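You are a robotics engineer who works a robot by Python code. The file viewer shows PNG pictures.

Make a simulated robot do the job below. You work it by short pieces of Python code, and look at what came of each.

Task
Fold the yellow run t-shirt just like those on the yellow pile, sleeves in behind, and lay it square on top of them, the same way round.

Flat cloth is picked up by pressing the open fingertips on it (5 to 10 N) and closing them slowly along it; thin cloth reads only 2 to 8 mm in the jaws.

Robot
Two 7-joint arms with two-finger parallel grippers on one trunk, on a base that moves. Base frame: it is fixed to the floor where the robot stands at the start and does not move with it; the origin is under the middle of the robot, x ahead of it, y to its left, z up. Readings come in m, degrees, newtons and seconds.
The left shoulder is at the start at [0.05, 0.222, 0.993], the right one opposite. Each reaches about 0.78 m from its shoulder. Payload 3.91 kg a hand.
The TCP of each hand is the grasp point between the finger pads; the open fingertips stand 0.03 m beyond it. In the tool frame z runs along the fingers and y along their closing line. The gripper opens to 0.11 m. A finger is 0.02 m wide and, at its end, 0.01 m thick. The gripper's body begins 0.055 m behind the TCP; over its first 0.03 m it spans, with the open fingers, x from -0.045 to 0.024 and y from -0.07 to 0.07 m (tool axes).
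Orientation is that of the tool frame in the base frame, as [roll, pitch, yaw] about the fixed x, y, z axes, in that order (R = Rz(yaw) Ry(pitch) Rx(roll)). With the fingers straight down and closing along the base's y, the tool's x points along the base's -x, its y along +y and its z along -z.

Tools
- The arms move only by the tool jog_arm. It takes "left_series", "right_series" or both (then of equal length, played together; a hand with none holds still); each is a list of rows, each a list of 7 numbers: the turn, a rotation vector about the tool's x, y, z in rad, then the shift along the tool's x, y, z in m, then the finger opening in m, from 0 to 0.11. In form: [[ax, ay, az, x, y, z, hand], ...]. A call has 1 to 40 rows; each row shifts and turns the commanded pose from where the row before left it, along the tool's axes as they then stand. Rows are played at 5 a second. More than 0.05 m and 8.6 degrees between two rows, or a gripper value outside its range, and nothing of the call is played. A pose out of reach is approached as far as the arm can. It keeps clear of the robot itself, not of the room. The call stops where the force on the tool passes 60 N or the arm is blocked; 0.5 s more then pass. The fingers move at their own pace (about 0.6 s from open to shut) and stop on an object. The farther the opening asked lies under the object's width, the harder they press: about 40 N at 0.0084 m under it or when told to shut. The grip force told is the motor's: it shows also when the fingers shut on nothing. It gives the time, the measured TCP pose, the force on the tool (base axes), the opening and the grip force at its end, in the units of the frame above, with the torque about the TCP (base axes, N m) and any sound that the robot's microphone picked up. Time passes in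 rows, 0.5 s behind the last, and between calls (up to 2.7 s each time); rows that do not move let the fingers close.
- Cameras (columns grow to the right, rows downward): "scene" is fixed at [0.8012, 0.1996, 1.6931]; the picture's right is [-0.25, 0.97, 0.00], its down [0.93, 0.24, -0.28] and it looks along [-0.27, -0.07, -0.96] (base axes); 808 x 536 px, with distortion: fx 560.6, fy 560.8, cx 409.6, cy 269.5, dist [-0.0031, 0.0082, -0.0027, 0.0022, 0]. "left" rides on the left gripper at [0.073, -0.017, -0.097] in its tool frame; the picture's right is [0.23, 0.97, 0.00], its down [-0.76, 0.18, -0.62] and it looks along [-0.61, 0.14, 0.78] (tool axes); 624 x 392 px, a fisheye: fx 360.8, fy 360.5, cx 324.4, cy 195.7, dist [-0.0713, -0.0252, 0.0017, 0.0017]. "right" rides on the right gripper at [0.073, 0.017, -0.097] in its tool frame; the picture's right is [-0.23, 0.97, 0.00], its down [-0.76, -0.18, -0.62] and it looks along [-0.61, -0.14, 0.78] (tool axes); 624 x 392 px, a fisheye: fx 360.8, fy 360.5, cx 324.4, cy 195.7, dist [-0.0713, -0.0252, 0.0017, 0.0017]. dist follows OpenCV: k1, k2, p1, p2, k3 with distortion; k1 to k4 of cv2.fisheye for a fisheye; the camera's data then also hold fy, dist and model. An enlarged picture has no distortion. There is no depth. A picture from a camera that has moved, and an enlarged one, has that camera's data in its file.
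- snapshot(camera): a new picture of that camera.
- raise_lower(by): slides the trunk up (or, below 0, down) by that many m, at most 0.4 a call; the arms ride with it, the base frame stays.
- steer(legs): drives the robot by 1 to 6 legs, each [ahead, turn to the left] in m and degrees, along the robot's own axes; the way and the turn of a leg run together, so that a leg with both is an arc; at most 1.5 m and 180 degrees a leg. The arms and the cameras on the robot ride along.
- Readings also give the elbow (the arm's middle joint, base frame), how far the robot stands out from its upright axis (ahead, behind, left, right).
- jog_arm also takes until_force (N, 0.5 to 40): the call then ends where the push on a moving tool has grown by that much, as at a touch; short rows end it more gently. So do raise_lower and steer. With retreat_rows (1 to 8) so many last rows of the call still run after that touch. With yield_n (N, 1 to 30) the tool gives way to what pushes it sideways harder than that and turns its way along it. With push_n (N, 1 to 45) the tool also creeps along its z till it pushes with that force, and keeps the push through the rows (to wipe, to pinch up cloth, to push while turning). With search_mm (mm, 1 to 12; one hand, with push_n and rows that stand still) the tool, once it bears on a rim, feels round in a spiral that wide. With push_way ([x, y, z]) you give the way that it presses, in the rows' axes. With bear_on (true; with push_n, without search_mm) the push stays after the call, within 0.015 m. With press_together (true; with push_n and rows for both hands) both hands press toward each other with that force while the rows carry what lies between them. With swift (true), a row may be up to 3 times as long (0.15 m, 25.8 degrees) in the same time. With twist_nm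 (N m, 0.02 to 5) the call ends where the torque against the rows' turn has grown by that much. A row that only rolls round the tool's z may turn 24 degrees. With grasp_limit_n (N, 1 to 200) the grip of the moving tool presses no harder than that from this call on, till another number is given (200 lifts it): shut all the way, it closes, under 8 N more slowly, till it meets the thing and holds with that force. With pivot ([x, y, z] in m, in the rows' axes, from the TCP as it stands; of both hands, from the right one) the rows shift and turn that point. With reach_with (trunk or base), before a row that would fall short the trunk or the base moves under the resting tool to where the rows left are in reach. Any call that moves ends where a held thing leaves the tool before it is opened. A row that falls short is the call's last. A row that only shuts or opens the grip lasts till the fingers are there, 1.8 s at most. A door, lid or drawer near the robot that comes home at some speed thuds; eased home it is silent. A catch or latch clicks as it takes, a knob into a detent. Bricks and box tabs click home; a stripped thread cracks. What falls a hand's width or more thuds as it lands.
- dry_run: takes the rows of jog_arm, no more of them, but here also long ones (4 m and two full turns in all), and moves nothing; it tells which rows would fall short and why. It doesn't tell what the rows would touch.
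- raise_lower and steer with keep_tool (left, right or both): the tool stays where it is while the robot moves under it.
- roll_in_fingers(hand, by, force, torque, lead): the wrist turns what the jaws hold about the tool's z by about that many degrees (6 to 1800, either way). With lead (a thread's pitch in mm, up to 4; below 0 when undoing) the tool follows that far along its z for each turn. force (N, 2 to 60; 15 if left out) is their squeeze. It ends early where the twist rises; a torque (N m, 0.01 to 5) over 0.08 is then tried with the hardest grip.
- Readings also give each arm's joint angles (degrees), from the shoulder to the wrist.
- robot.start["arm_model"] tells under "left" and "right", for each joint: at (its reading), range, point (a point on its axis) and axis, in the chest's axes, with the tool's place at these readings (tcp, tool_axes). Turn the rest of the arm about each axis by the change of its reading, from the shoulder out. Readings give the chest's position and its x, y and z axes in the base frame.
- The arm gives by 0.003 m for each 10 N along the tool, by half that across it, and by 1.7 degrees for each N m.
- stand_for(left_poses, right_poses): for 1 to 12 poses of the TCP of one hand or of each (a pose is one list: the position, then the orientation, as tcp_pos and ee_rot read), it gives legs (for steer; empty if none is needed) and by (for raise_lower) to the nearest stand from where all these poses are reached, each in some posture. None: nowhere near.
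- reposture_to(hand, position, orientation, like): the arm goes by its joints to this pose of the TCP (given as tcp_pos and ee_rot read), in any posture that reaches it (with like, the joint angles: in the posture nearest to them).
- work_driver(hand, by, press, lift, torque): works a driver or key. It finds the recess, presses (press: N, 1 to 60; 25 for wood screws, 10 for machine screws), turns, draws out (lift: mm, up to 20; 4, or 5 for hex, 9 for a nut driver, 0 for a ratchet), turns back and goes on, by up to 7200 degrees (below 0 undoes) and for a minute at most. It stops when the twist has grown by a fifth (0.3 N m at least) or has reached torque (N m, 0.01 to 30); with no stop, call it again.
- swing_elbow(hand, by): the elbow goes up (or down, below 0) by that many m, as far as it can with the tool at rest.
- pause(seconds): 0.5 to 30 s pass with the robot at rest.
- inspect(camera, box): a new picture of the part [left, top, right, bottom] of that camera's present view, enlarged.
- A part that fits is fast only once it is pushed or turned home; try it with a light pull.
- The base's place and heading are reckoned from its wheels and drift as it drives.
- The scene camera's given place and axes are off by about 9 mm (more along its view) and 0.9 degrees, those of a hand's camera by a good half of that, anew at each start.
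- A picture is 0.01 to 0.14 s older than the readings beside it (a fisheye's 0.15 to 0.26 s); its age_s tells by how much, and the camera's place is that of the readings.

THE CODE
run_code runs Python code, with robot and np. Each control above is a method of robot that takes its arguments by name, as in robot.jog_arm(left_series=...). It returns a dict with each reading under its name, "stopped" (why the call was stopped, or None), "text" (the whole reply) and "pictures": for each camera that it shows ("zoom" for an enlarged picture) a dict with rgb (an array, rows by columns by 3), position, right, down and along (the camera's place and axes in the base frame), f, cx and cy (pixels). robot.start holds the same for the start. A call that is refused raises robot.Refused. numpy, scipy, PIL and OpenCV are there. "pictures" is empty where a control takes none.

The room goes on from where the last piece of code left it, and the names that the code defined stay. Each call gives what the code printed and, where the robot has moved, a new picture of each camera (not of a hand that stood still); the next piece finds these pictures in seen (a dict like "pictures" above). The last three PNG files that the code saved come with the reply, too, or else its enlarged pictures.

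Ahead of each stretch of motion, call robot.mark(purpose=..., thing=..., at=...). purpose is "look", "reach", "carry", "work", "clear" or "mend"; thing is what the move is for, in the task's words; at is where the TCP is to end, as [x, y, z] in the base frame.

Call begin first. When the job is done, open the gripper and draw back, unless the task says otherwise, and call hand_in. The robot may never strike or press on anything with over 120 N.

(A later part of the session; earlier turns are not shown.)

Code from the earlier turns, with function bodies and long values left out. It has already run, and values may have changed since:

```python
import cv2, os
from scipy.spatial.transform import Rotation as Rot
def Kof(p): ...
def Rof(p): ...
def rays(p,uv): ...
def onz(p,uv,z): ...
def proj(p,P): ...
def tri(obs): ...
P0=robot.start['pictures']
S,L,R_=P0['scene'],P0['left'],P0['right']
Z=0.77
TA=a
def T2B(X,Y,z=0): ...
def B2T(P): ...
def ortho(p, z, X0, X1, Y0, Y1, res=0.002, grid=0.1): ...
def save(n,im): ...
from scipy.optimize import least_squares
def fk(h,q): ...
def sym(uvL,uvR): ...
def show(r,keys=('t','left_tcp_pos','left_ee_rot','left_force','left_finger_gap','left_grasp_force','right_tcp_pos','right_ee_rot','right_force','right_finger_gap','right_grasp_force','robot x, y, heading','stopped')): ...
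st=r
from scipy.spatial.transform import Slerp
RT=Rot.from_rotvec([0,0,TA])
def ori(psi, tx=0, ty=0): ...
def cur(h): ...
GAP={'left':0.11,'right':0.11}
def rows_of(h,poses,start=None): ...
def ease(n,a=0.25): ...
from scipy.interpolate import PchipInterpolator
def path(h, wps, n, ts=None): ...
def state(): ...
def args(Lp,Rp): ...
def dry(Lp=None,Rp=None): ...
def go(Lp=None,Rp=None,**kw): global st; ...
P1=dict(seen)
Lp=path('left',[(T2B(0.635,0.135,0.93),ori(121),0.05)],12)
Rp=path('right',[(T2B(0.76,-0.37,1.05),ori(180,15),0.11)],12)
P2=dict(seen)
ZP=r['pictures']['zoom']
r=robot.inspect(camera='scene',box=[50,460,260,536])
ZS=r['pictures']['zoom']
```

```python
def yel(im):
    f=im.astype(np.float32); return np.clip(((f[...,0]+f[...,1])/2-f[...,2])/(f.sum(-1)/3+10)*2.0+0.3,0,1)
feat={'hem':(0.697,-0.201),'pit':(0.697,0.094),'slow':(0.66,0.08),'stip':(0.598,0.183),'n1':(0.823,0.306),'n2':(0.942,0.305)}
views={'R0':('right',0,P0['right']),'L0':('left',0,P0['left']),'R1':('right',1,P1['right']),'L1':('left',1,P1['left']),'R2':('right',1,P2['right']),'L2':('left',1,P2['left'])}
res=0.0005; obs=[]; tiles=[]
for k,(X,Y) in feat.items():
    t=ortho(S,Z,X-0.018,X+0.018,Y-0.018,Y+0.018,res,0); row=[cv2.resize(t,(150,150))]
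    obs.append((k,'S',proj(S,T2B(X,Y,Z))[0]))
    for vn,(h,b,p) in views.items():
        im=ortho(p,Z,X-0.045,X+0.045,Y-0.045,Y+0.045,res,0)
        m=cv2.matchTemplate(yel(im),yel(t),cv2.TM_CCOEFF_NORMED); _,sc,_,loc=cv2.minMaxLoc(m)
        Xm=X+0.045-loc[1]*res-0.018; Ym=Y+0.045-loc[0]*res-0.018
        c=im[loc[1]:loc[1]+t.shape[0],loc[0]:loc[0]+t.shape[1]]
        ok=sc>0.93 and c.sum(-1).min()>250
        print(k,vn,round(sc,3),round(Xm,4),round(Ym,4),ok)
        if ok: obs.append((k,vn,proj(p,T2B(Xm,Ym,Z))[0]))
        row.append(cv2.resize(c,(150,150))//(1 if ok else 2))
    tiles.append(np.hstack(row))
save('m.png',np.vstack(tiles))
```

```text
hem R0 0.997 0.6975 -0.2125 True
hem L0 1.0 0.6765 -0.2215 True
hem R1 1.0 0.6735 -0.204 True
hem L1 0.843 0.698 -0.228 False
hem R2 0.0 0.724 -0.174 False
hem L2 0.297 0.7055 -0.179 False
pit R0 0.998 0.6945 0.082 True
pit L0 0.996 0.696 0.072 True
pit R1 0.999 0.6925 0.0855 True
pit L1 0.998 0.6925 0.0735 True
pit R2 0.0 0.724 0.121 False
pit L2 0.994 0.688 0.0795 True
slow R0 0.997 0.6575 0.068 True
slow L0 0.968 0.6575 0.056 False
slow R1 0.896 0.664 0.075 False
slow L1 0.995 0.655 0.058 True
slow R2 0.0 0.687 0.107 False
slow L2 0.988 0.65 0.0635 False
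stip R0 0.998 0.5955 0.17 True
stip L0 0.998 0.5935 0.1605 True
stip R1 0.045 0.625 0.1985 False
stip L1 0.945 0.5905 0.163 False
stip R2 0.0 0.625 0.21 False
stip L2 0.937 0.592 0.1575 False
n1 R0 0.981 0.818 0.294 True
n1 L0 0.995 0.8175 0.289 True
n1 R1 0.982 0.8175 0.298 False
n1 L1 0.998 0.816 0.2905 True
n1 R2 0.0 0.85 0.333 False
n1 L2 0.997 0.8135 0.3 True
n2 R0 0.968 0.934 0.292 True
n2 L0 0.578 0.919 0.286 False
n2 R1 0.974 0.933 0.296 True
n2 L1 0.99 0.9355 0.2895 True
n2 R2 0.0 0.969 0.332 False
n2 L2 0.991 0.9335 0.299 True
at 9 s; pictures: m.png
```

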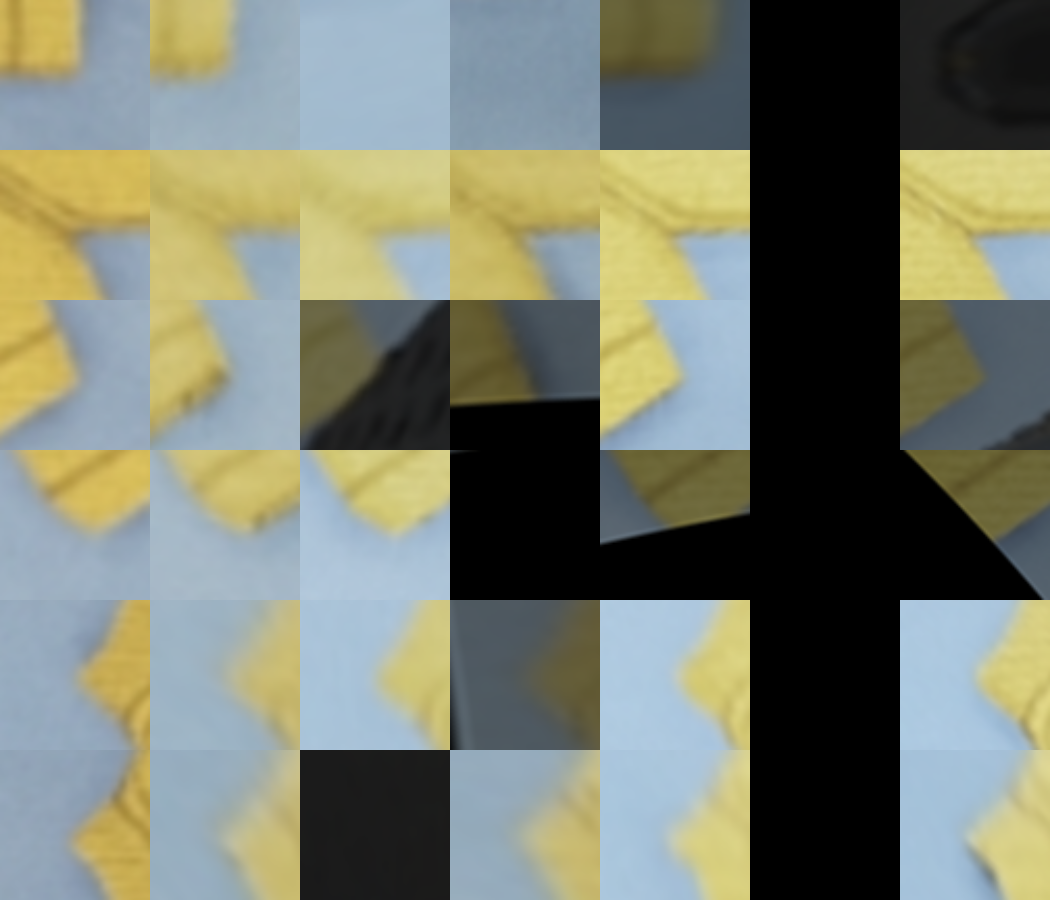

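```python
obs=[]
good={'hem':['R0','R1','L1'],'pit':['R0','L0','R1','L1','L2'],'slow':['R0','L1','L2'],'stip':['R0','L0'],'n1':['R0','L0','R1','L1','L2'],'n2':['R0','R1','L1','L2']}
tiles=[]
for k,(X,Y) in feat.items():
    t=ortho(S,Z,X-0.018,X+0.018,Y-0.018,Y+0.018,res,0)
    obs.append((k,'S',proj(S,T2B(X,Y,Z))[0]))
    for vn in good[k]:
        p=views[vn][2]
        im=ortho(p,Z,X-0.045,X+0.045,Y-0.045,Y+0.045,res,0)
        nz=lambda a_:np.clip(yel(a_)*1.0,0.0,0.8)
        m=cv2.matchTemplate(nz(im),nz(t),cv2.TM_SQDIFF); sc,_,loc,_=cv2.minMaxLoc(m)
        Xm=X+0.045-loc[1]*res-0.018; Ym=Y+0.045-loc[0]*res-0.018
        if k=='hem': print(k,vn,Xm,Ym)
        obs.append((k,vn,proj(p,T2B(Xm,Ym,Z))[0]))
views['S']=('scene',0,S); views['ZS']=('scene',0,ZS); views['ZP']=('right',1,ZP)
obs+=[('pc','ZS',(711,422)),('pc','ZP',(537,252)),('ps','ZS',(630,307)),('ps','ZP',(476,203)),('pf','ZS',(72,388)),('pf','ZP',(74,336)),('pt','ZS',(262,412)),('pt','ZP',(217,327))]
free={'pc':(0.935,-0.275,0.815),'ps':(0.9,-0.3,0.815),'pf':(0.92,-0.52,0.815),'pt':(0.94,-0.43,0.815)}
def corr(p,cam,c,base=None):
    q=dict(p); Rm=Rof(p); R2=Rm@Rot.from_rotvec(c[3:6]).as_matrix(); pos=p['position']+Rm@c[:3]
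    if base is not None:
        Rb=Rot.from_rotvec([0,0,base[2]]).as_matrix(); o=T2B(0.2,-0.2); pos=Rb@(pos-o)+o+[base[0],base[1],0]; R2=Rb@R2
    q['position']=pos; q['right'],q['down'],q['along']=R2.T; return q
names=list(feat); fn=list(free)
def unpack(x):
    C={'scene':x[:6],'left':x[6:12],'right':x[12:18]}; b=x[18:21]; z=x[21]
    pts={k:T2B(x[22+2*i],x[23+2*i],z) for i,k in enumerate(names)}
    o=22+2*len(names)
    pts.update({k:T2B(*x[o+3*i:o+3*i+3]) for i,k in enumerate(fn)})
    return C,b,z,pts
def resid(x):
    C,b,z,pts=unpack(x); e=[]
    for k,vn,uv in obs:
        cam,bi,p=views[vn]; q=corr(p,cam,C[cam],b if (bi==0 and cam!='scene') else None)
        e+=list((proj(q,pts[k])[0]-uv)/(4.0 if vn[0]=='Z' else 1.0))
    e+=list(x[:3]/0.006)+list(x[3:6]/0.009)+list(x[6:9]/0.003)+list(x[9:12]/0.005)+list(x[12:15]/0.003)+list(x[15:18]/0.005)+list(b/[0.004,0.004,0.006])
    return np.array(e)
x0=np.r_[np.zeros(21),0.77,np.ravel([feat[k] for k in names]),np.ravel([free[k] for k in fn])]
sol=least_squares(resid,x0,loss='soft_l1',x_scale=0.01); CC,b,zt,pts=unpack(sol.x)
print(CC,b,zt); print({k:B2T(v) for k,v in pts.items()}); print(resid(sol.x).round(1))
def C_(p,cam): return corr(p,cam,CC[cam])
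zp=np.mean([pts[k][2] for k in fn]); print('pile top',zp)
print(B2T(onz(C_(ZP,'right'),[(476,203),(537,252),(553,384),(521,446),(218,515),(74,336),(352,380)],zp)))
print('far hem, far sleeve low',B2T(onz(C_(P2['right'],'right'),[(592,136),(613,153)],zt)))
print('wall',B2T(onz(C_(ZP,'right'),[(5,566),(620,458)],zt)))
```

```text
hem R0 0.6975 -0.21250000000000002
hem R1 0.695 -0.20900000000000002
hem L1 0.6975 -0.228
{'scene': array([-0.005 ,  0.0001,  0.0056,  0.004 , -0.005 , -0.0102]), 'left': array([ 0.0056,  0.0019,  0.0052, -0.0044,  0.0008,  0.0053]), 'right': array([ 0.0009,  0.0019, -0.0017, -0.0018,  0.0034, -0.001 ])} [-0.0012  0.0012 -0.0001] 0.7775096836024685
{'hem': array([ 0.6955, -0.2072,  0.7775]), 'pit': array([0.6924, 0.0841, 0.7775]), 'slow': array([0.6557, 0.0692, 0.7775]), 'stip': array([0.5939, 0.171 , 0.7775]), 'n1': array([0.8145, 0.2951, 0.7775]), 'n2': array([0.9313, 0.2944, 0.7775]), 'pc': array([ 0.9309, -0.2738,  0.8315]), 'ps': array([ 0.89  , -0.3042,  0.8397]), 'pf': array([ 0.9184, -0.5066,  0.8389]), 'pt': array([ 0.9257, -0.433 ,  0.845 ])}
[-0.2 -0.   0.4 -0.2 -0.1  0.1 -0.  -0.  -0.1  0.   0.5  0.  -0.3 -0.6
 -0.2  0.1  0.2  0.1  0.   0.1 -0.5 -0.2  0.   0.2  0.1 -0.1  0.2 -0.1
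 -0.   0.1  0.3  0.1 -0.1 -0.1  0.5  0.1  0.  -0.1 -0.4  0.4 -0.3 -0.5
  0.4  0.4 -0.5  0.  -0.1 -0.2  0.2  0.2 -0.2  0.2  0.8  0.  -0.4  0.2
 -0.4  0.2  0.5 -0.5  0.2 -0.1 -0.2  0.2  0.4  0.1 -0.6  0.4  0.1 -0.
 -0.1  0.1 -0.8  0.   0.9  0.4 -0.6 -1.1  1.9  0.6  1.7 -0.9  0.2  1.1
  0.3  0.6 -0.6 -0.4  0.7 -0.2 -0.3  0.3 -0. ]
pile top 0.8387598319773949
[[ 0.8903 -0.3037  0.8388]
 [ 0.9253 -0.2765  0.8388]
 [ 1.0247 -0.265   0.8388]
 [ 1.08   -0.2823  0.8388]
 [ 1.0998 -0.4857  0.8388]
 [ 0.9179 -0.5051  0.8388]
 [ 0.9895 -0.375   0.8388]]
far hem, far sleeve low [[1.0933 0.0809 0.7775]
 [1.1599 0.1853 0.7775]]
wall [[ 1.2159 -0.7183  0.7775]
 [ 1.2075 -0.191   0.7775]]
at 9 s; pictures: none, as the robot has not moved
```

```python
ZC=0.7775
for z in (0.8,0.85,0.9,0.95,1.0): print(z,B2T(onz(C_(seen['scene'],'scene'),[(294,77),(313,110),(335,113)],z)).round(3).tolist())
nS=np.array([0.855,0.519]); eS=np.array([0.614,0.138]); pL=eS+nS*0.027
Lp=path('left',[(T2B(*pL,0.825),ori(121),0.04)],12)
Rp=path('right',[(T2B(0.705,-0.20,0.88),ori(180,28),0.05),(T2B(0.700,-0.177,0.825),ori(180,30),0.04)],12)
dry(Lp,Rp)
robot.mark(purpose='reach',thing='near sleeve and hem corner of the yellow run t-shirt',at=T2B(*pL,0.806).tolist())
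go(Lp,Rp);
```

```text
0.8 [[0.193, -0.239, 0.8], [0.261, -0.2, 0.8], [0.268, -0.16, 0.8]]
0.85 [[0.228, -0.227, 0.85], [0.293, -0.19, 0.85], [0.299, -0.153, 0.85]]
0.9 [[0.264, -0.215, 0.9], [0.325, -0.18, 0.9], [0.33, -0.145, 0.9]]
0.95 [[0.299, -0.202, 0.95], [0.356, -0.171, 0.95], [0.362, -0.137, 0.95]]
1.0 [[0.335, -0.19, 1.0], [0.388, -0.161, 1.0], [0.393, -0.13, 1.0]]
left_series 12 max step 0.0103 0.0
right_series 12 max step 0.0307 1.5
every row is in reach
left T [0.6366 0.1518 0.8247] z [-0. -0. -1.] psi 121.0 F [0.1 1.3 1.4] gap 0.04 grip 0.1 q [-45.6, 122.8, 34.1, 99.7, 110.4, -71.2, -31.0] elbow [0.39 0.26 1.1 ]
right T [ 0.6988 -0.1765  0.8252] z [ 0.5   0.   -0.87] psi 179.9 F [-0.3  0.1 -0.2] gap 0.0391 grip 0.1 q [121.8, -0.8, -127.9, 92.9, 90.2, -51.7, 92.8] elbow [ 0.51 -0.4   1.14]
t 11.5 chest [ 0.1996 -0.2008  0.9934] head -0.4 stopped None
["left joints allow a turn about the tool's z of: [140.0, -220.0]", "right joints allow a turn about the tool's z of: [80.0, -260.0]"]
at 12 s; pictures: scene, right, left
```

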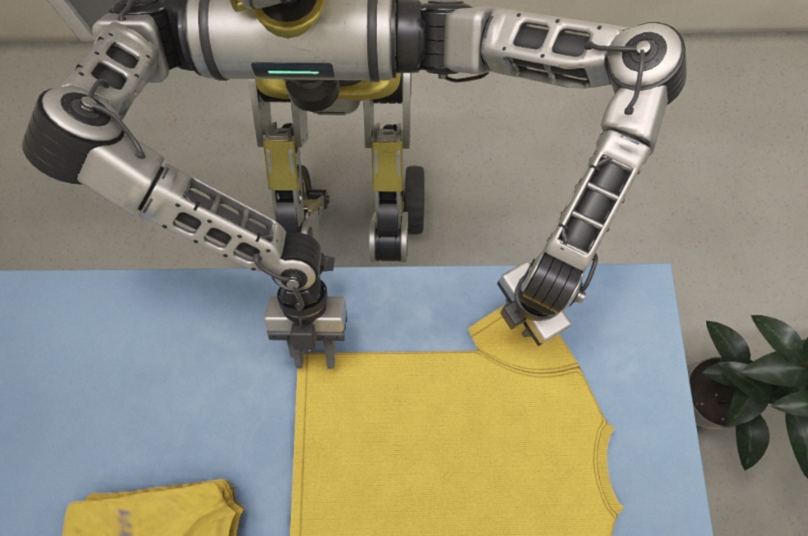

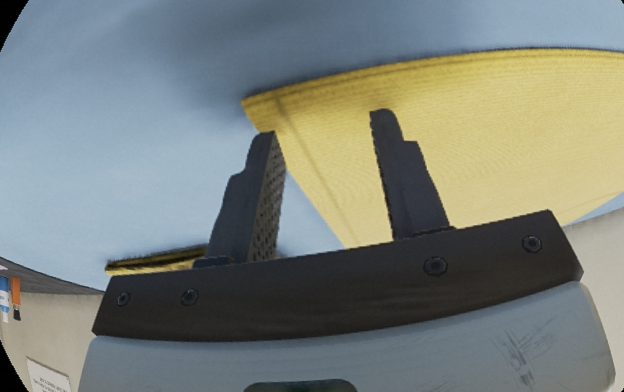

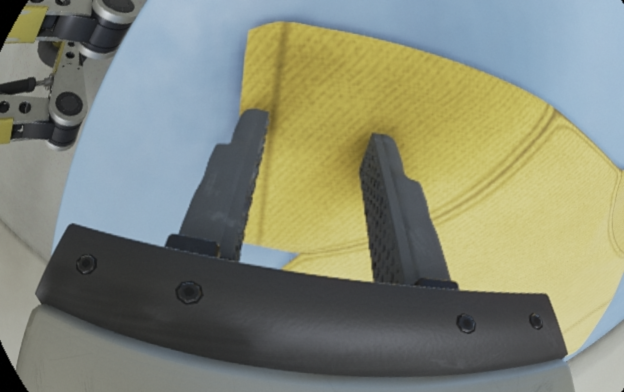

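```python
def tips(h,w=None):
    p,Q=cur(h); w=w or st[h+'_finger_gap']; out=[]
    for s_ in (1,-1):
        out.append(p+Q.apply([[0.008,s_*w/2,0.03],[-0.008,s_*w/2,0.03],[-0.008,s_*(w/2+0.01),0.03],[0.008,s_*(w/2+0.01),0.03]]))
    return out
def land(h,z=ZC,half=0.06,pic=None):
    p=C_(pic or seen[h],h); c=B2T(cur(h)[0]); res=half/250
    X0,X1,Y0,Y1=c[0]-half,c[0]+half,c[1]-half,c[1]+half
    im=ortho(p,z,X0,X1,Y0,Y1,res,0.02)
    for t in tips(h):
        t=B2T(t); cv2.polylines(im,[np.int32(np.c_[(Y1-t[:,1])/res,(X1-t[:,0])/res])],True,(0,160,0),2)
    return im
def over(h):
    im=cv2.resize(seen[h]['rgb'],None,fx=2,fy=2,interpolation=cv2.INTER_CUBIC)
    for t in tips(h): cv2.polylines(im,[np.int32(proj(C_(seen[h],h),t)*2+0.5)],True,(255,0,0),1)
    return im[100:500,350:950]
a_,b_=land('left'),land('right')
save('l.png',np.hstack([a_[:500,:500],b_[:500,:500]])); save('ov.png',np.hstack([over('left'),over('right')]))
```

```text
at 12 s; pictures: l.png, ov.png
```

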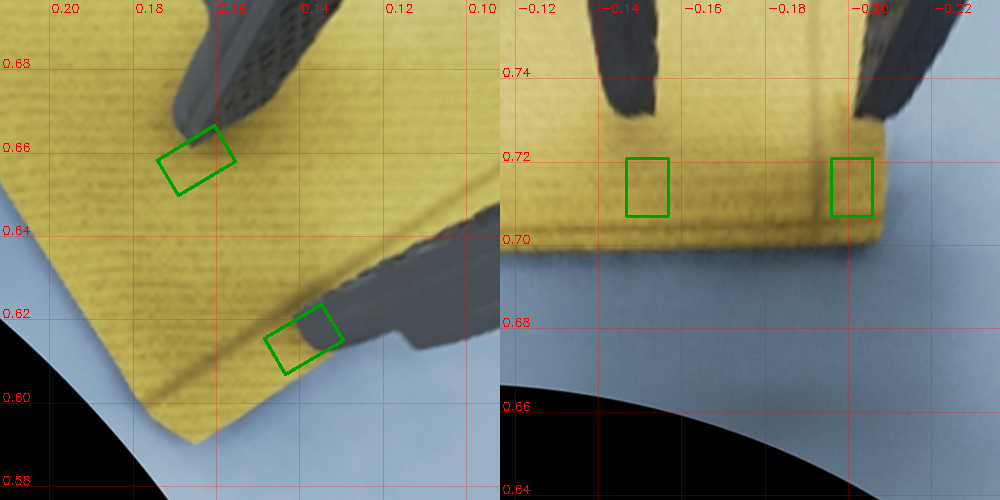

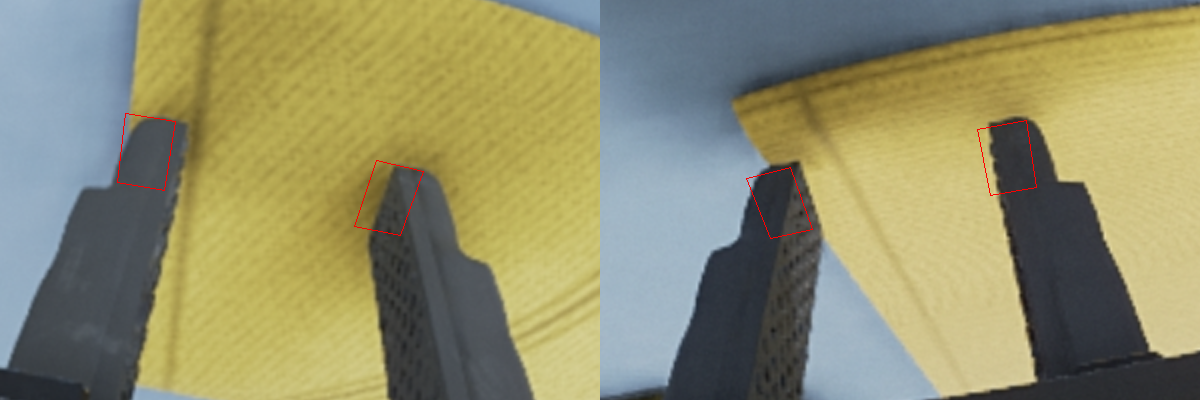

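```python
def raw(Ls=None,Rs=None,**kw):
    global st
    k={}
    if Ls is not None: k['left_series']=Ls; GAP['left']=Ls[-1][6]
    if Rs is not None: k['right_series']=Rs; GAP['right']=Rs[-1][6]
    st=robot.jog_arm(**k,**kw); state()
    print([l for l in st['text'].split('\n') if not any(l.startswith(x) for x in ('t:','left_','right_','trunk travel','robot x','stands out','chest','left joints','right joints'))])
    return st
def pinch_rows(w,wait=5,step=0.004):
    gs=[w]*wait+[max(0.0,g) for g in np.arange(w-step,-step/2,-step)]; gs[-1]=0.0
    return [[0,0,0,0,0,0,float(g)] for g in gs+[0.0,0.0]]
Lp=path('left',[(T2B(*pL,0.814),ori(121),0.04)],2)
Rp=path('right',[(T2B(0.699,-0.177,0.814),ori(180,30),0.04)],2)
go(Lp,Rp)
robot.mark(purpose='work',thing='near sleeve and hem corner of the yellow run t-shirt',at=T2B(*pL,0.806).tolist())
raw(pinch_rows(0.04),pinch_rows(0.04),push_n=7);
```

```text
left T [0.6366 0.1526 0.8144] z [-0. -0. -1.] psi 121.0 F [0.2 0.3 0.3] gap 0.04 grip 0.1 q [-46.8, 122.8, 33.8, 99.7, 109.9, -69.9, -30.9] elbow [0.39 0.26 1.1 ]
right T [ 0.6998 -0.177   0.815 ] z [ 0.5   0.   -0.87] psi 179.9 F [ 0.7  0.7 -2.2] gap 0.0391 grip 0.1 q [119.8, -0.4, -127.4, 92.7, 87.9, -52.4, 93.8] elbow [ 0.51 -0.41  1.13]
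t 12.4 chest [ 0.1995 -0.2008  0.9923] head -0.4 stopped None
["left joints allow a turn about the tool's z of: [140.0, -220.0]", "right joints allow a turn about the tool's z of: [80.0, -260.0]"]
left T [0.6375 0.1519 0.8121] z [ 0. -0. -1.] psi 121.2 F [ 0.4 -0.5  6.6] gap 0.0046 grip 9.5 q [-47.3, 123.0, 33.7, 99.5, 109.8, -69.2, -30.7] elbow [0.39 0.26 1.1 ]
right T [ 0.7037 -0.1765  0.8129] z [ 0.5   0.   -0.86] psi -179.9 F [-1.8 -0.6  7.2] gap 0.0035 grip 13.4 q [119.0, -0.8, -127.5, 91.6, 87.3, -52.4, 93.3] elbow [ 0.51 -0.4   1.13]
t 21.1 chest [ 0.1988 -0.2012  0.9924] head -0.4 stopped None
[]
at 21 s; pictures: scene, right, left
```

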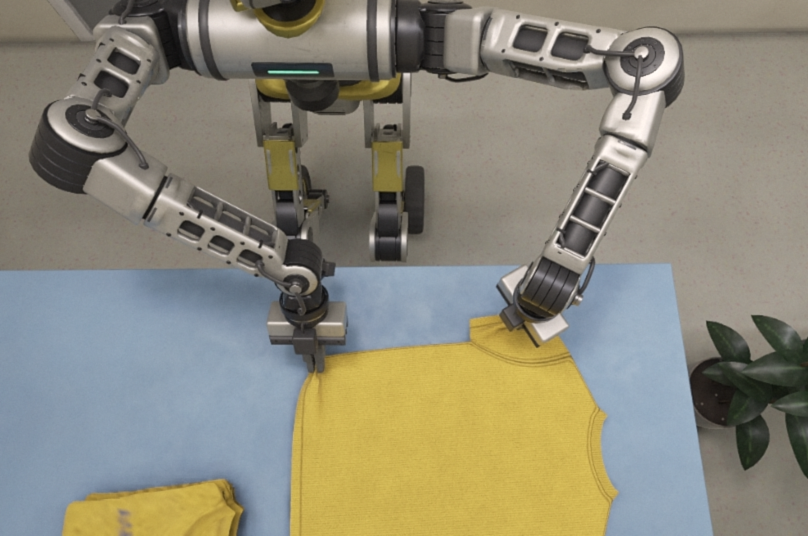

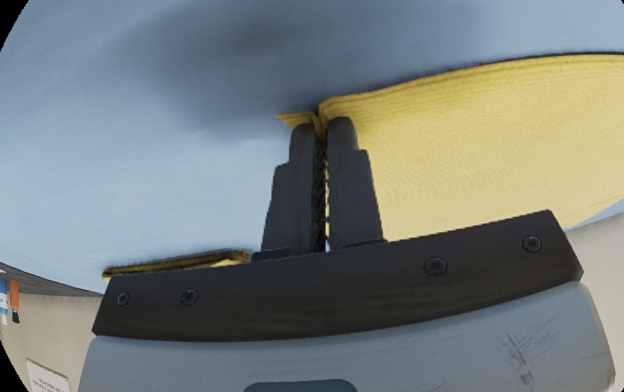

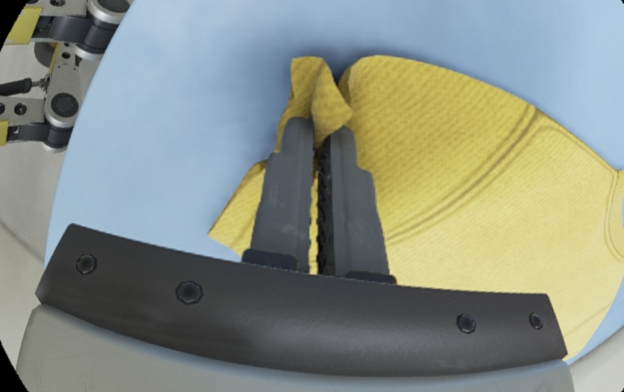

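```python
ZC=0.783
Lp=path('left',[(T2B(0.625,0.150,0.832),ori(121),0.0),(T2B(0.484,0.148,0.845),ori(121),0.0)],14)
Rp=path('right',[(T2B(0.688,-0.1765,0.832),ori(180,30),0.0),(T2B(0.535,-0.177,0.845),ori(180,25),0.0)],14)
dry(Lp,Rp)
robot.mark(purpose='work',thing='near side of the yellow run t-shirt',at=T2B(0.484,0.148,0.845).tolist())
go(Lp,Rp);
```

```text
left_series 14 max step 0.0165 0.1
right_series 14 max step 0.0167 0.5
every row is in reach
left T [0.4842 0.149  0.8413] z [-0.    0.01 -1.  ] psi 120.8 F [1.4 1.1 0. ] gap 0.0043 grip 7.8 q [-14.2, 82.7, 26.9, 133.3, 93.3, -104.4, -17.8] elbow [0.26 0.32 0.96]
right T [ 0.5344 -0.1772  0.8409] z [ 0.42 -0.   -0.91] psi 179.8 F [ 1.6 -0.2 -1.4] gap 0.0035 grip 14.0 q [132.3, 0.1, -116.3, 121.5, 92.1, -58.9, 116.6] elbow [ 0.47 -0.41  1.19]
t 24.3 chest [ 0.1996 -0.2008  0.9928] head -0.4 stopped None
["left joints allow a turn about the tool's z of: [150.0, -190.0]", "right joints allow a turn about the tool's z of: [70.0, -280.0]"]
at 24 s; pictures: scene, right, left
```

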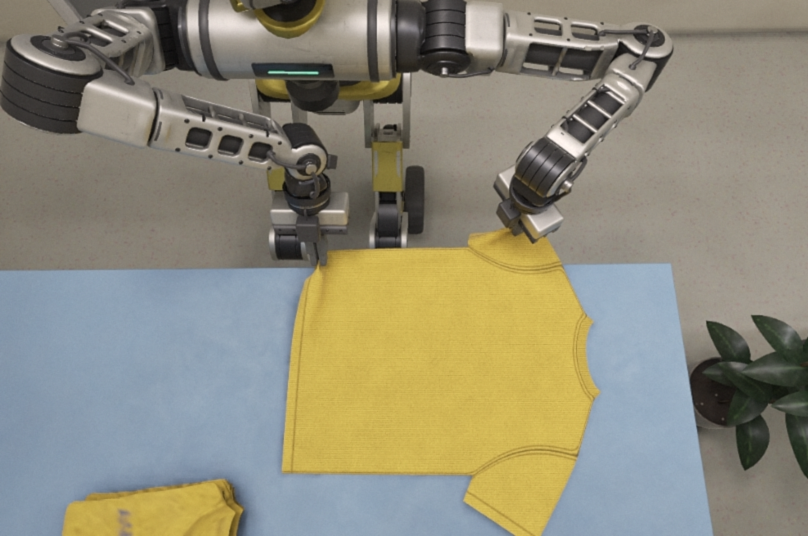

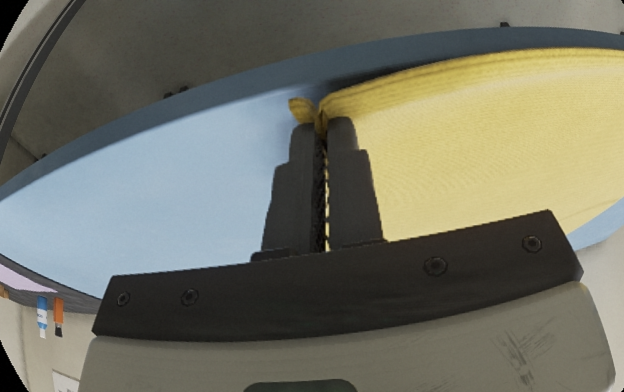

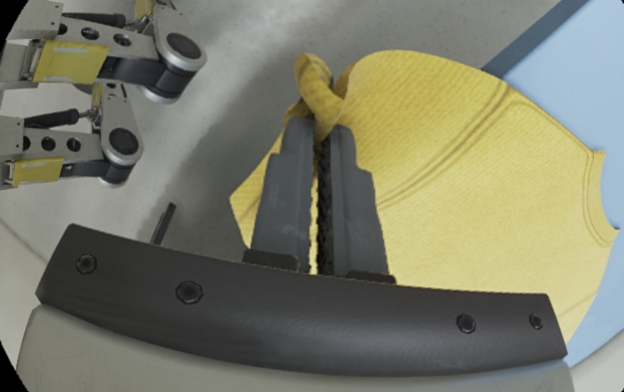

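```python
def resid2(x): return np.r_[resid(x),(x[21]-0.7825)/0.0005]
sol=least_squares(resid2,sol.x,loss='soft_l1',x_scale=0.01); CC,b,zt,pts=unpack(sol.x)
print(CC,zt); print({k:B2T(v) for k,v in pts.items()})
zp=np.mean([pts[k][2] for k in fn]); print('pile top',zp)
print(B2T(onz(C_(ZP,'right'),[(476,203),(537,252),(553,384),(521,446),(218,515),(74,336),(352,380)],zp)))
def sc(box,z=None,rng=None,res=0.0007,name='s.png',grid=0.05):
    p=C_(robot.inspect(camera='scene',box=box)['pictures']['zoom'],'scene')
    if rng: save(name,ortho(p,z or ZC,*rng,res,grid))
    return p
p=sc([250,220,640,536],ZC,(0.45,1.0,-0.27,0.35))
save('pile_o.png',ortho(C_(ZP,'right'),zp,0.84,1.14,-0.55,-0.23,0.0005,0.05))
```

```text
{'scene': array([-0.0045, -0.0004,  0.0054,  0.0049, -0.0045, -0.0101]), 'left': array([ 0.0053,  0.0041,  0.0027, -0.0043,  0.0012,  0.0059]), 'right': array([ 0.0021,  0.0026, -0.0033, -0.0022,  0.0049, -0.0002])} 0.7824514050304257
{'hem': array([ 0.6948, -0.2051,  0.7825]), 'pit': array([0.6918, 0.0846, 0.7825]), 'slow': array([0.6553, 0.0698, 0.7825]), 'stip': array([0.5938, 0.171 , 0.7825]), 'n1': array([0.8134, 0.2945, 0.7825]), 'n2': array([0.9296, 0.2937, 0.7825]), 'pc': array([ 0.9293, -0.2721,  0.8346]), 'ps': array([ 0.8886, -0.3024,  0.8427]), 'pf': array([ 0.9168, -0.5039,  0.8421]), 'pt': array([ 0.9241, -0.4306,  0.8481])}
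pile top 0.8418479827781745
[[ 0.889  -0.302   0.8418]
 [ 0.9238 -0.2749  0.8418]
 [ 1.023  -0.2634  0.8418]
 [ 1.078  -0.2806  0.8418]
 [ 1.0975 -0.4831  0.8418]
 [ 0.9163 -0.5024  0.8418]
 [ 0.9878 -0.3729  0.8418]]
at 25 s; pictures: s.png, pile_o.png
```

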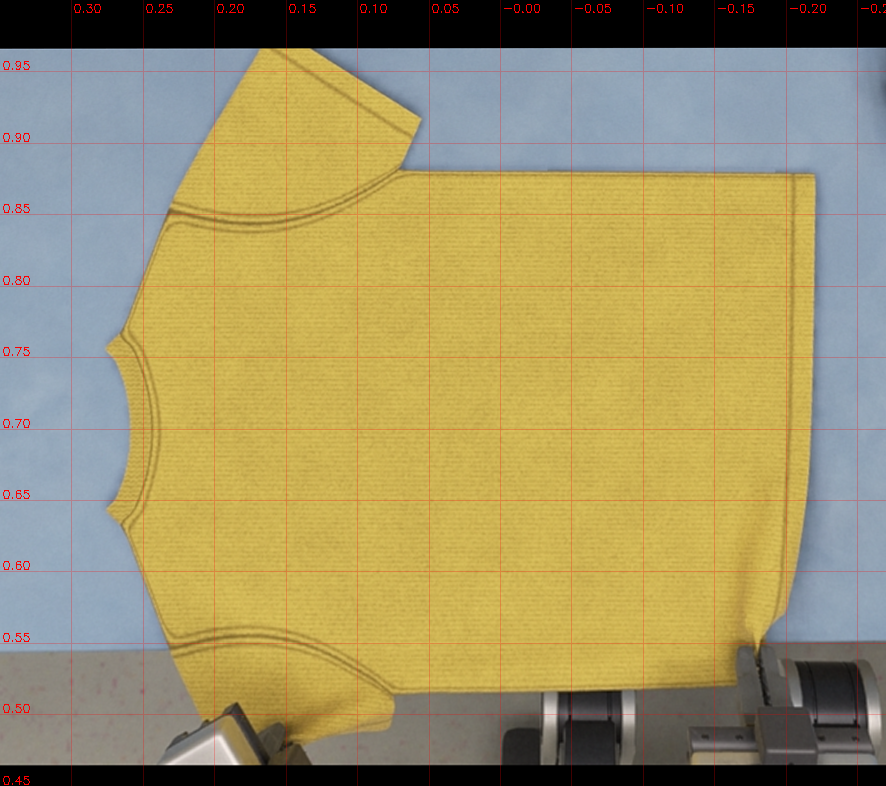

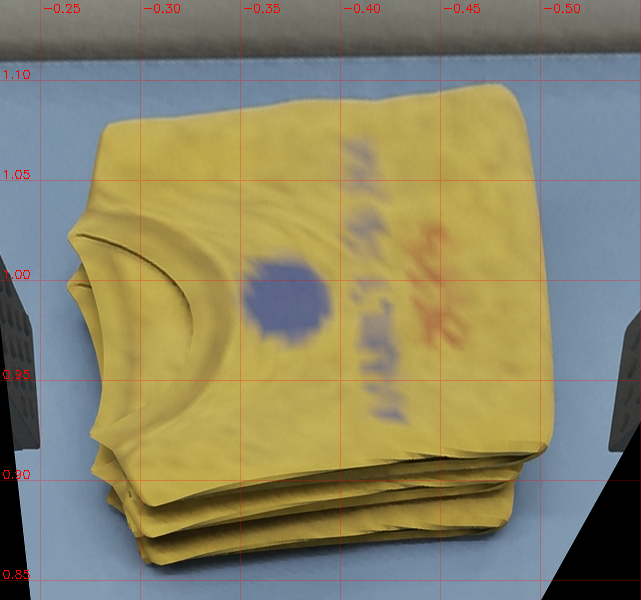

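```python
def tipw(X,Y,z,Q,g,off=(0,0,0.03)):
    return (T2B(X,Y,z)-Q.apply(off),Q,g)
fe=(-0.008,0,0.03)
Lw=[tipw(0.54,0.148,ZC+0.075,ori(110,-6,0),0),tipw(0.61,0.148,ZC+0.103,ori(90,-16,5),0),tipw(0.675,0.147,ZC+0.07,ori(72,-27,13),0),tipw(0.722,0.147,ZC+0.02,ori(59,-32,19),0)]
Rw=[tipw(0.575,-0.177,ZC+0.043,ori(180,8),0,fe),tipw(0.607,-0.178,ZC+0.05,ori(180,-12),0,fe),tipw(0.635,-0.179,ZC+0.037,ori(180,-30),0,fe),tipw(0.654,-0.18,ZC+0.015,ori(180,-45),0,fe)]
ts=[0.25,0.5,0.75,1.0]
Lp=path('left',Lw,20,ts); Rp=path('right',Rw,20,ts)
dry(Lp,Rp)
```

```text
left_series 20 max step 0.0197 5.3
right_series 20 max step 0.0107 4.7
right hand would fall short: row 18, 19, 20 (row 18: joint 5, 6 at its end (1 is at the shoulder); short by 0.008 m and 3.0 degrees; no clear posture reaches the last pose from here; it does with the base 0.1 m ahead and 0.0 to the left; it does with the tool turned by [20.0, -16.0, -15.0] degrees about the base axes; with reach_with the robot looks for a place from which the rows are in reach)
at 25 s; pictures: scene
```

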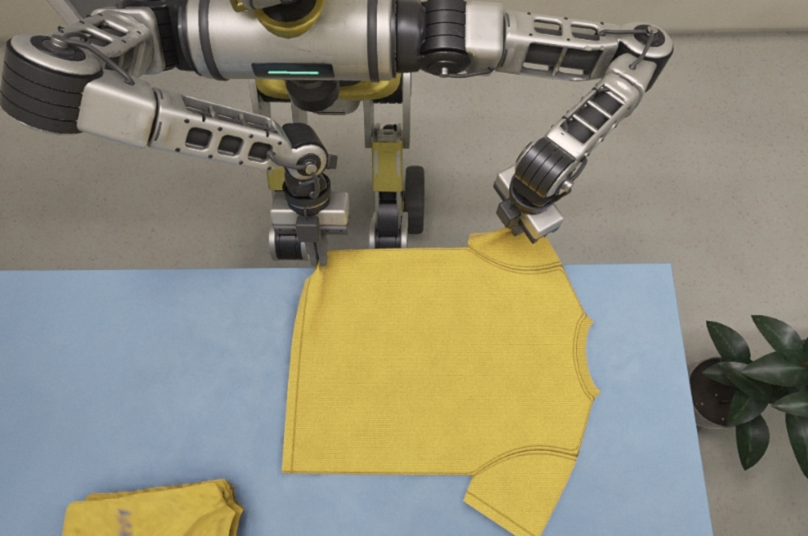

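```python
Rw=[tipw(0.575,-0.177,ZC+0.043,ori(180,9),0,fe),tipw(0.607,-0.178,ZC+0.05,ori(180,-8),0,fe),tipw(0.635,-0.179,ZC+0.037,ori(180,-23),0,fe),tipw(0.654,-0.18,ZC+0.015,ori(180,-35),0,fe)]
Rp=path('right',Rw,20,ts)
t_=robot.dry_run(**args(Lp,Rp))['text']; print(t_)
if 'every row' in t_:
    robot.mark(purpose='work',thing='near side of the yellow run t-shirt',at=Lp[-1][0].tolist())
    go(Lp,Rp)
    p=sc([250,220,640,536],ZC,(0.5,1.0,-0.27,0.35))
```

```text
every row is in reach
left T [0.7361 0.1376 0.8283] z [-0.52  0.3  -0.8 ] psi 59.4 F [ 1.6  0.4 -0.6] gap 0.0042 grip 7.9 q [92.2, 10.5, -128.1, 11.6, 107.2, -116.1, -125.6] elbow [0.55 0.06 0.99]
right T [ 0.6644 -0.1795  0.8268] z [-0.58  0.   -0.82] psi 179.9 F [0.3 0.7 2.3] gap 0.0035 grip 13.2 q [94.0, -13.0, -111.8, 26.7, 134.3, -111.2, 40.4] elbow [ 0.53 -0.34  1.01]
t 29.9 chest [ 0.1996 -0.2007  0.9946] head -0.4 stopped None
["left joints allow a turn about the tool's z of: [40.0, -300.0]", "right joints allow a turn about the tool's z of: [130.0, -210.0]"]
at 30 s; pictures: scene, right, left, s.png
```

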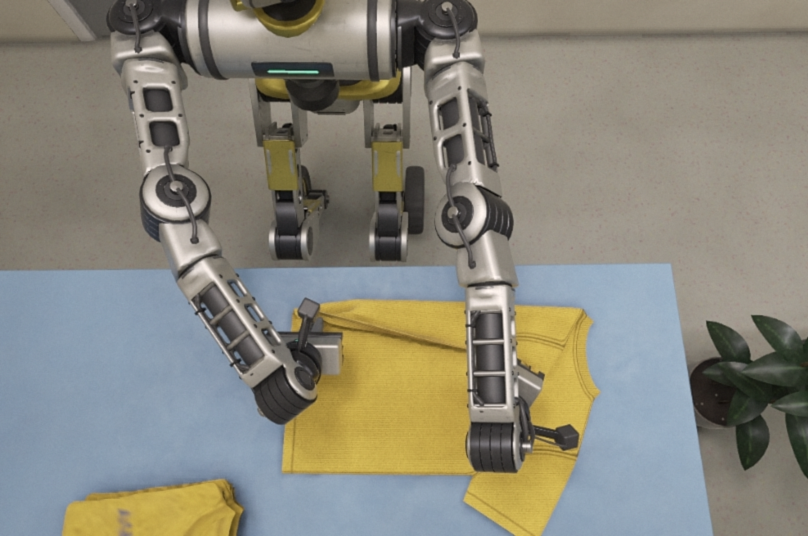

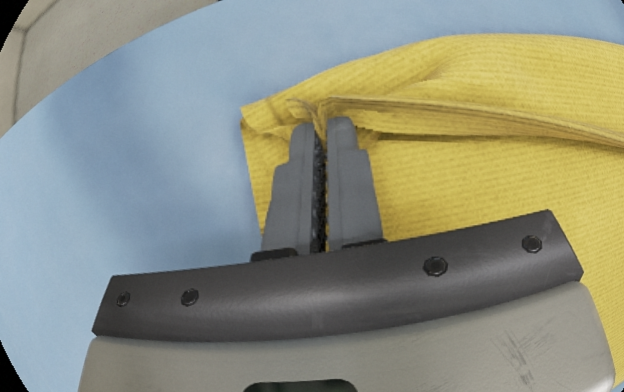

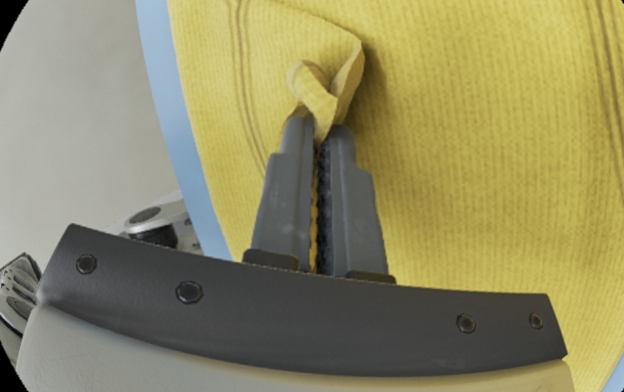

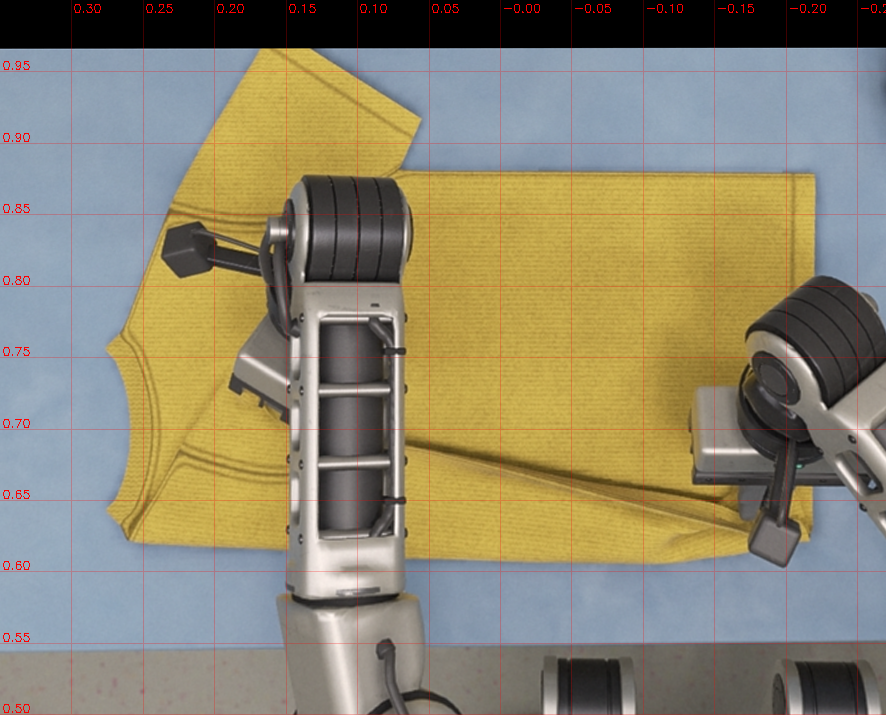

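```python
Lw=[tipw(0.697,0.147,ZC+0.04,ori(59,-32,19),0)]
Lp=path('left',Lw,4)
robot.mark(purpose='work',thing='near sleeve of the yellow run t-shirt',at=Lp[-1][0].tolist())
go(Lp,None)
p=sc([250,220,640,536],ZC,(0.5,1.0,-0.27,0.35))
```

```text
left T [0.7124 0.1373 0.8469] z [-0.52  0.31 -0.8 ] psi 59.1 F [1.6 0.1 0.8] gap 0.0042 grip 7.4 q [103.9, 21.1, -133.0, 40.3, 114.9, -112.3, -112.0] elbow [0.53 0.11 1.05]
right T [ 0.6644 -0.1796  0.8269] z [-0.58  0.   -0.82] psi 179.9 F [0.7 0.6 2.5] gap 0.0035 grip 13.4 q [94.0, -12.9, -111.8, 26.8, 134.4, -111.2, 40.5] elbow [ 0.53 -0.34  1.01]
t 31.1 chest [ 0.1995 -0.2007  0.9943] head -0.4 stopped None
["left joints allow a turn about the tool's z of: [60.0, -280.0]"]
at 32 s; pictures: scene, left, s.png
```

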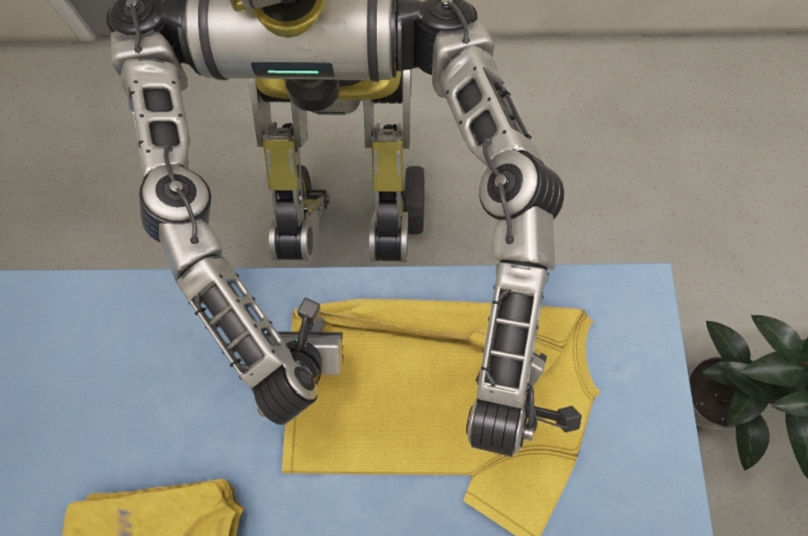

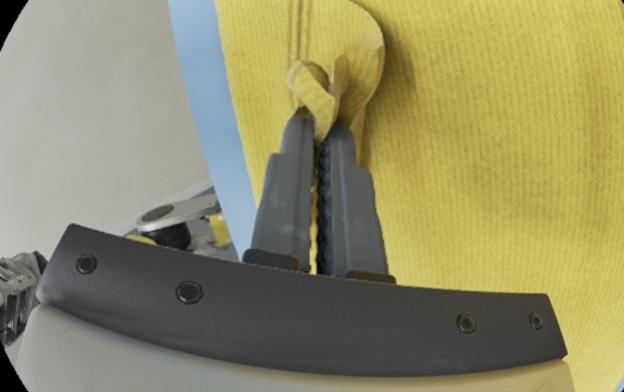

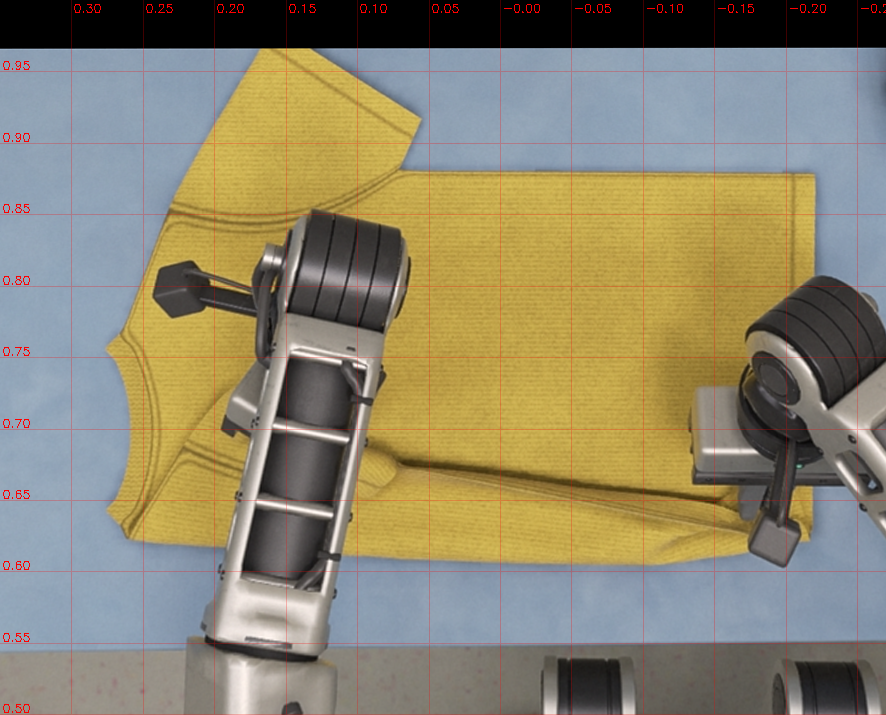

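```python
Lw=[tipw(0.655,0.148,ZC+0.088,ori(68,-27,14),0),tipw(0.607,0.150,ZC+0.112,ori(80,-20,8),0)]
Rw=[tipw(0.632,-0.181,ZC+0.04,ori(180,-28),0,fe),tipw(0.603,-0.182,ZC+0.05,ori(180,-20),0,fe)]
Lp=path('left',Lw,8,[0.55,1]); Rp=path('right',Rw,8,[0.55,1])
robot.mark(purpose='mend',thing='near side of the yellow run t-shirt',at=Lp[-1][0].tolist())
go(Lp,Rp)
p=sc([250,220,640,536],ZC,(0.5,1.0,-0.27,0.35))
```

```text
left T [0.6174 0.1459 0.9232] z [-0.34  0.14 -0.93] psi 79.1 F [ 0.5  0.9 -0.1] gap 0.0042 grip 7.3 q [131.2, 48.3, -132.1, 86.2, 118.5, -105.3, -73.2] elbow [0.42 0.23 1.12]
right T [ 0.6059 -0.1821  0.8634] z [-0.35 -0.   -0.94] psi -179.9 F [ 2.   1.8 -0.1] gap 0.0035 grip 14.2 q [109.5, 4.5, -109.3, 74.7, 132.0, -88.6, 62.1] elbow [ 0.53 -0.43  1.09]
t 34.1 chest [ 0.1997 -0.2008  0.9947] head -0.4 stopped None
["left joints allow a turn about the tool's z of: [100.0, -250.0]", "right joints allow a turn about the tool's z of: [130.0, -240.0]"]
at 34 s; pictures: scene, right, left, s.png
```

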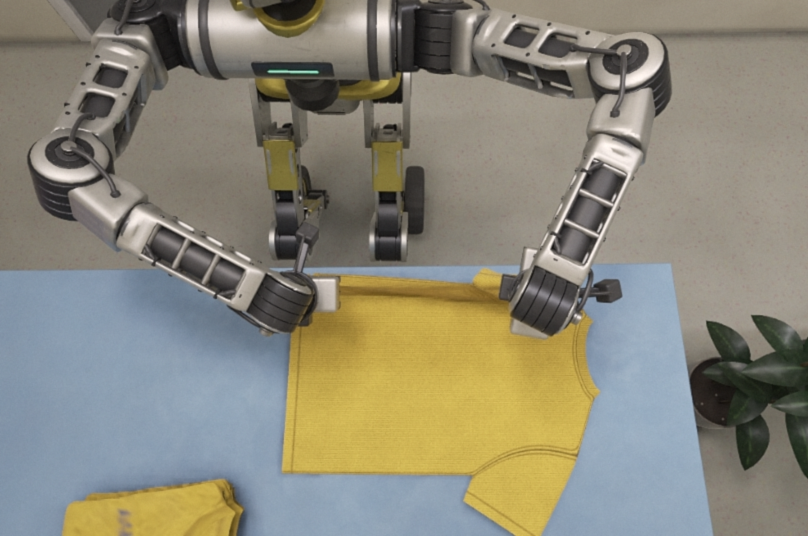

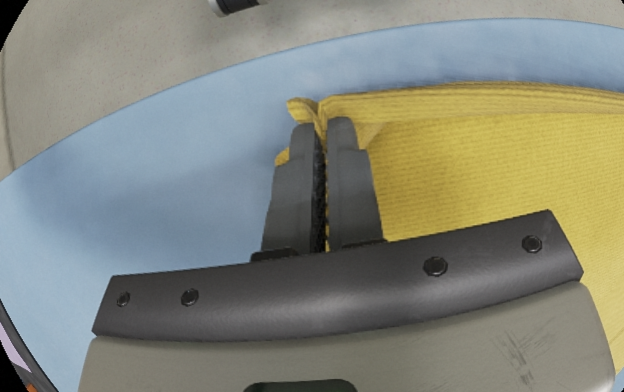

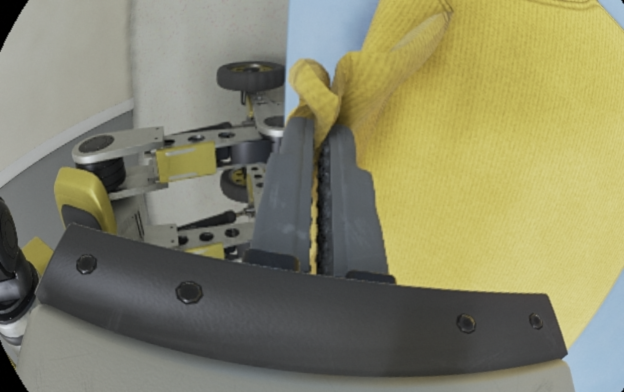

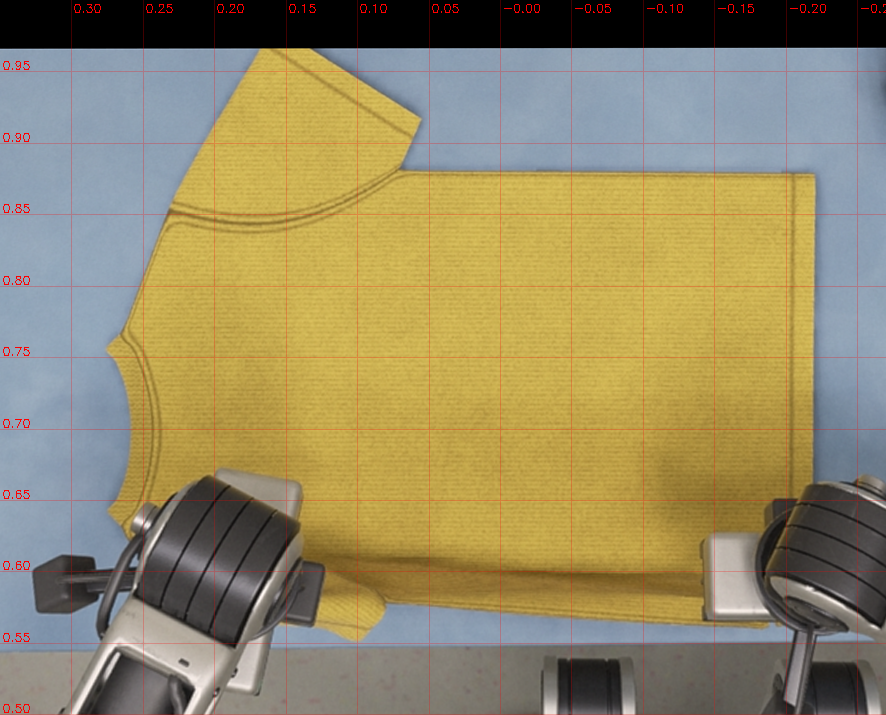

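```python
Lw=[tipw(0.655,0.151,ZC+0.066,ori(68,-27,14),0),tipw(0.698,0.152,ZC+0.016,ori(59,-32,19),0)]
Rw=[tipw(0.626,-0.182,ZC+0.033,ori(180,-29),0,fe),tipw(0.645,-0.182,ZC+0.012,ori(180,-36),0,fe)]
Lp=path('left',Lw,9,[0.5,1]); Rp=path('right',Rw,9,[0.5,1])
robot.mark(purpose='work',thing='near side of the yellow run t-shirt',at=Lp[-1][0].tolist())
go(Lp,Rp)
p=sc([250,220,640,536],ZC,(0.5,1.0,-0.27,0.35))
```

```text
left T [0.7136 0.1428 0.823 ] z [-0.52  0.32 -0.79] psi 58.8 F [-0.7  0.6  0.6] gap 0.0042 grip 7.2 q [100.7, 21.1, -132.0, 38.9, 112.9, -110.5, -112.5] elbow [0.53 0.11 1.03]
right T [ 0.656  -0.1818  0.8249] z [-0.58  0.   -0.81] psi 179.9 F [1.1 1.  1.3] gap 0.0035 grip 13.7 q [94.7, -9.8, -110.4, 33.7, 134.3, -109.2, 43.5] elbow [ 0.54 -0.36  1.01]
t 36.7 chest [ 0.1994 -0.2008  0.9939] head -0.4 stopped None
["left joints allow a turn about the tool's z of: [60.0, -280.0]", "right joints allow a turn about the tool's z of: [130.0, -220.0]"]
at 37 s; pictures: scene, right, left, s.png
```

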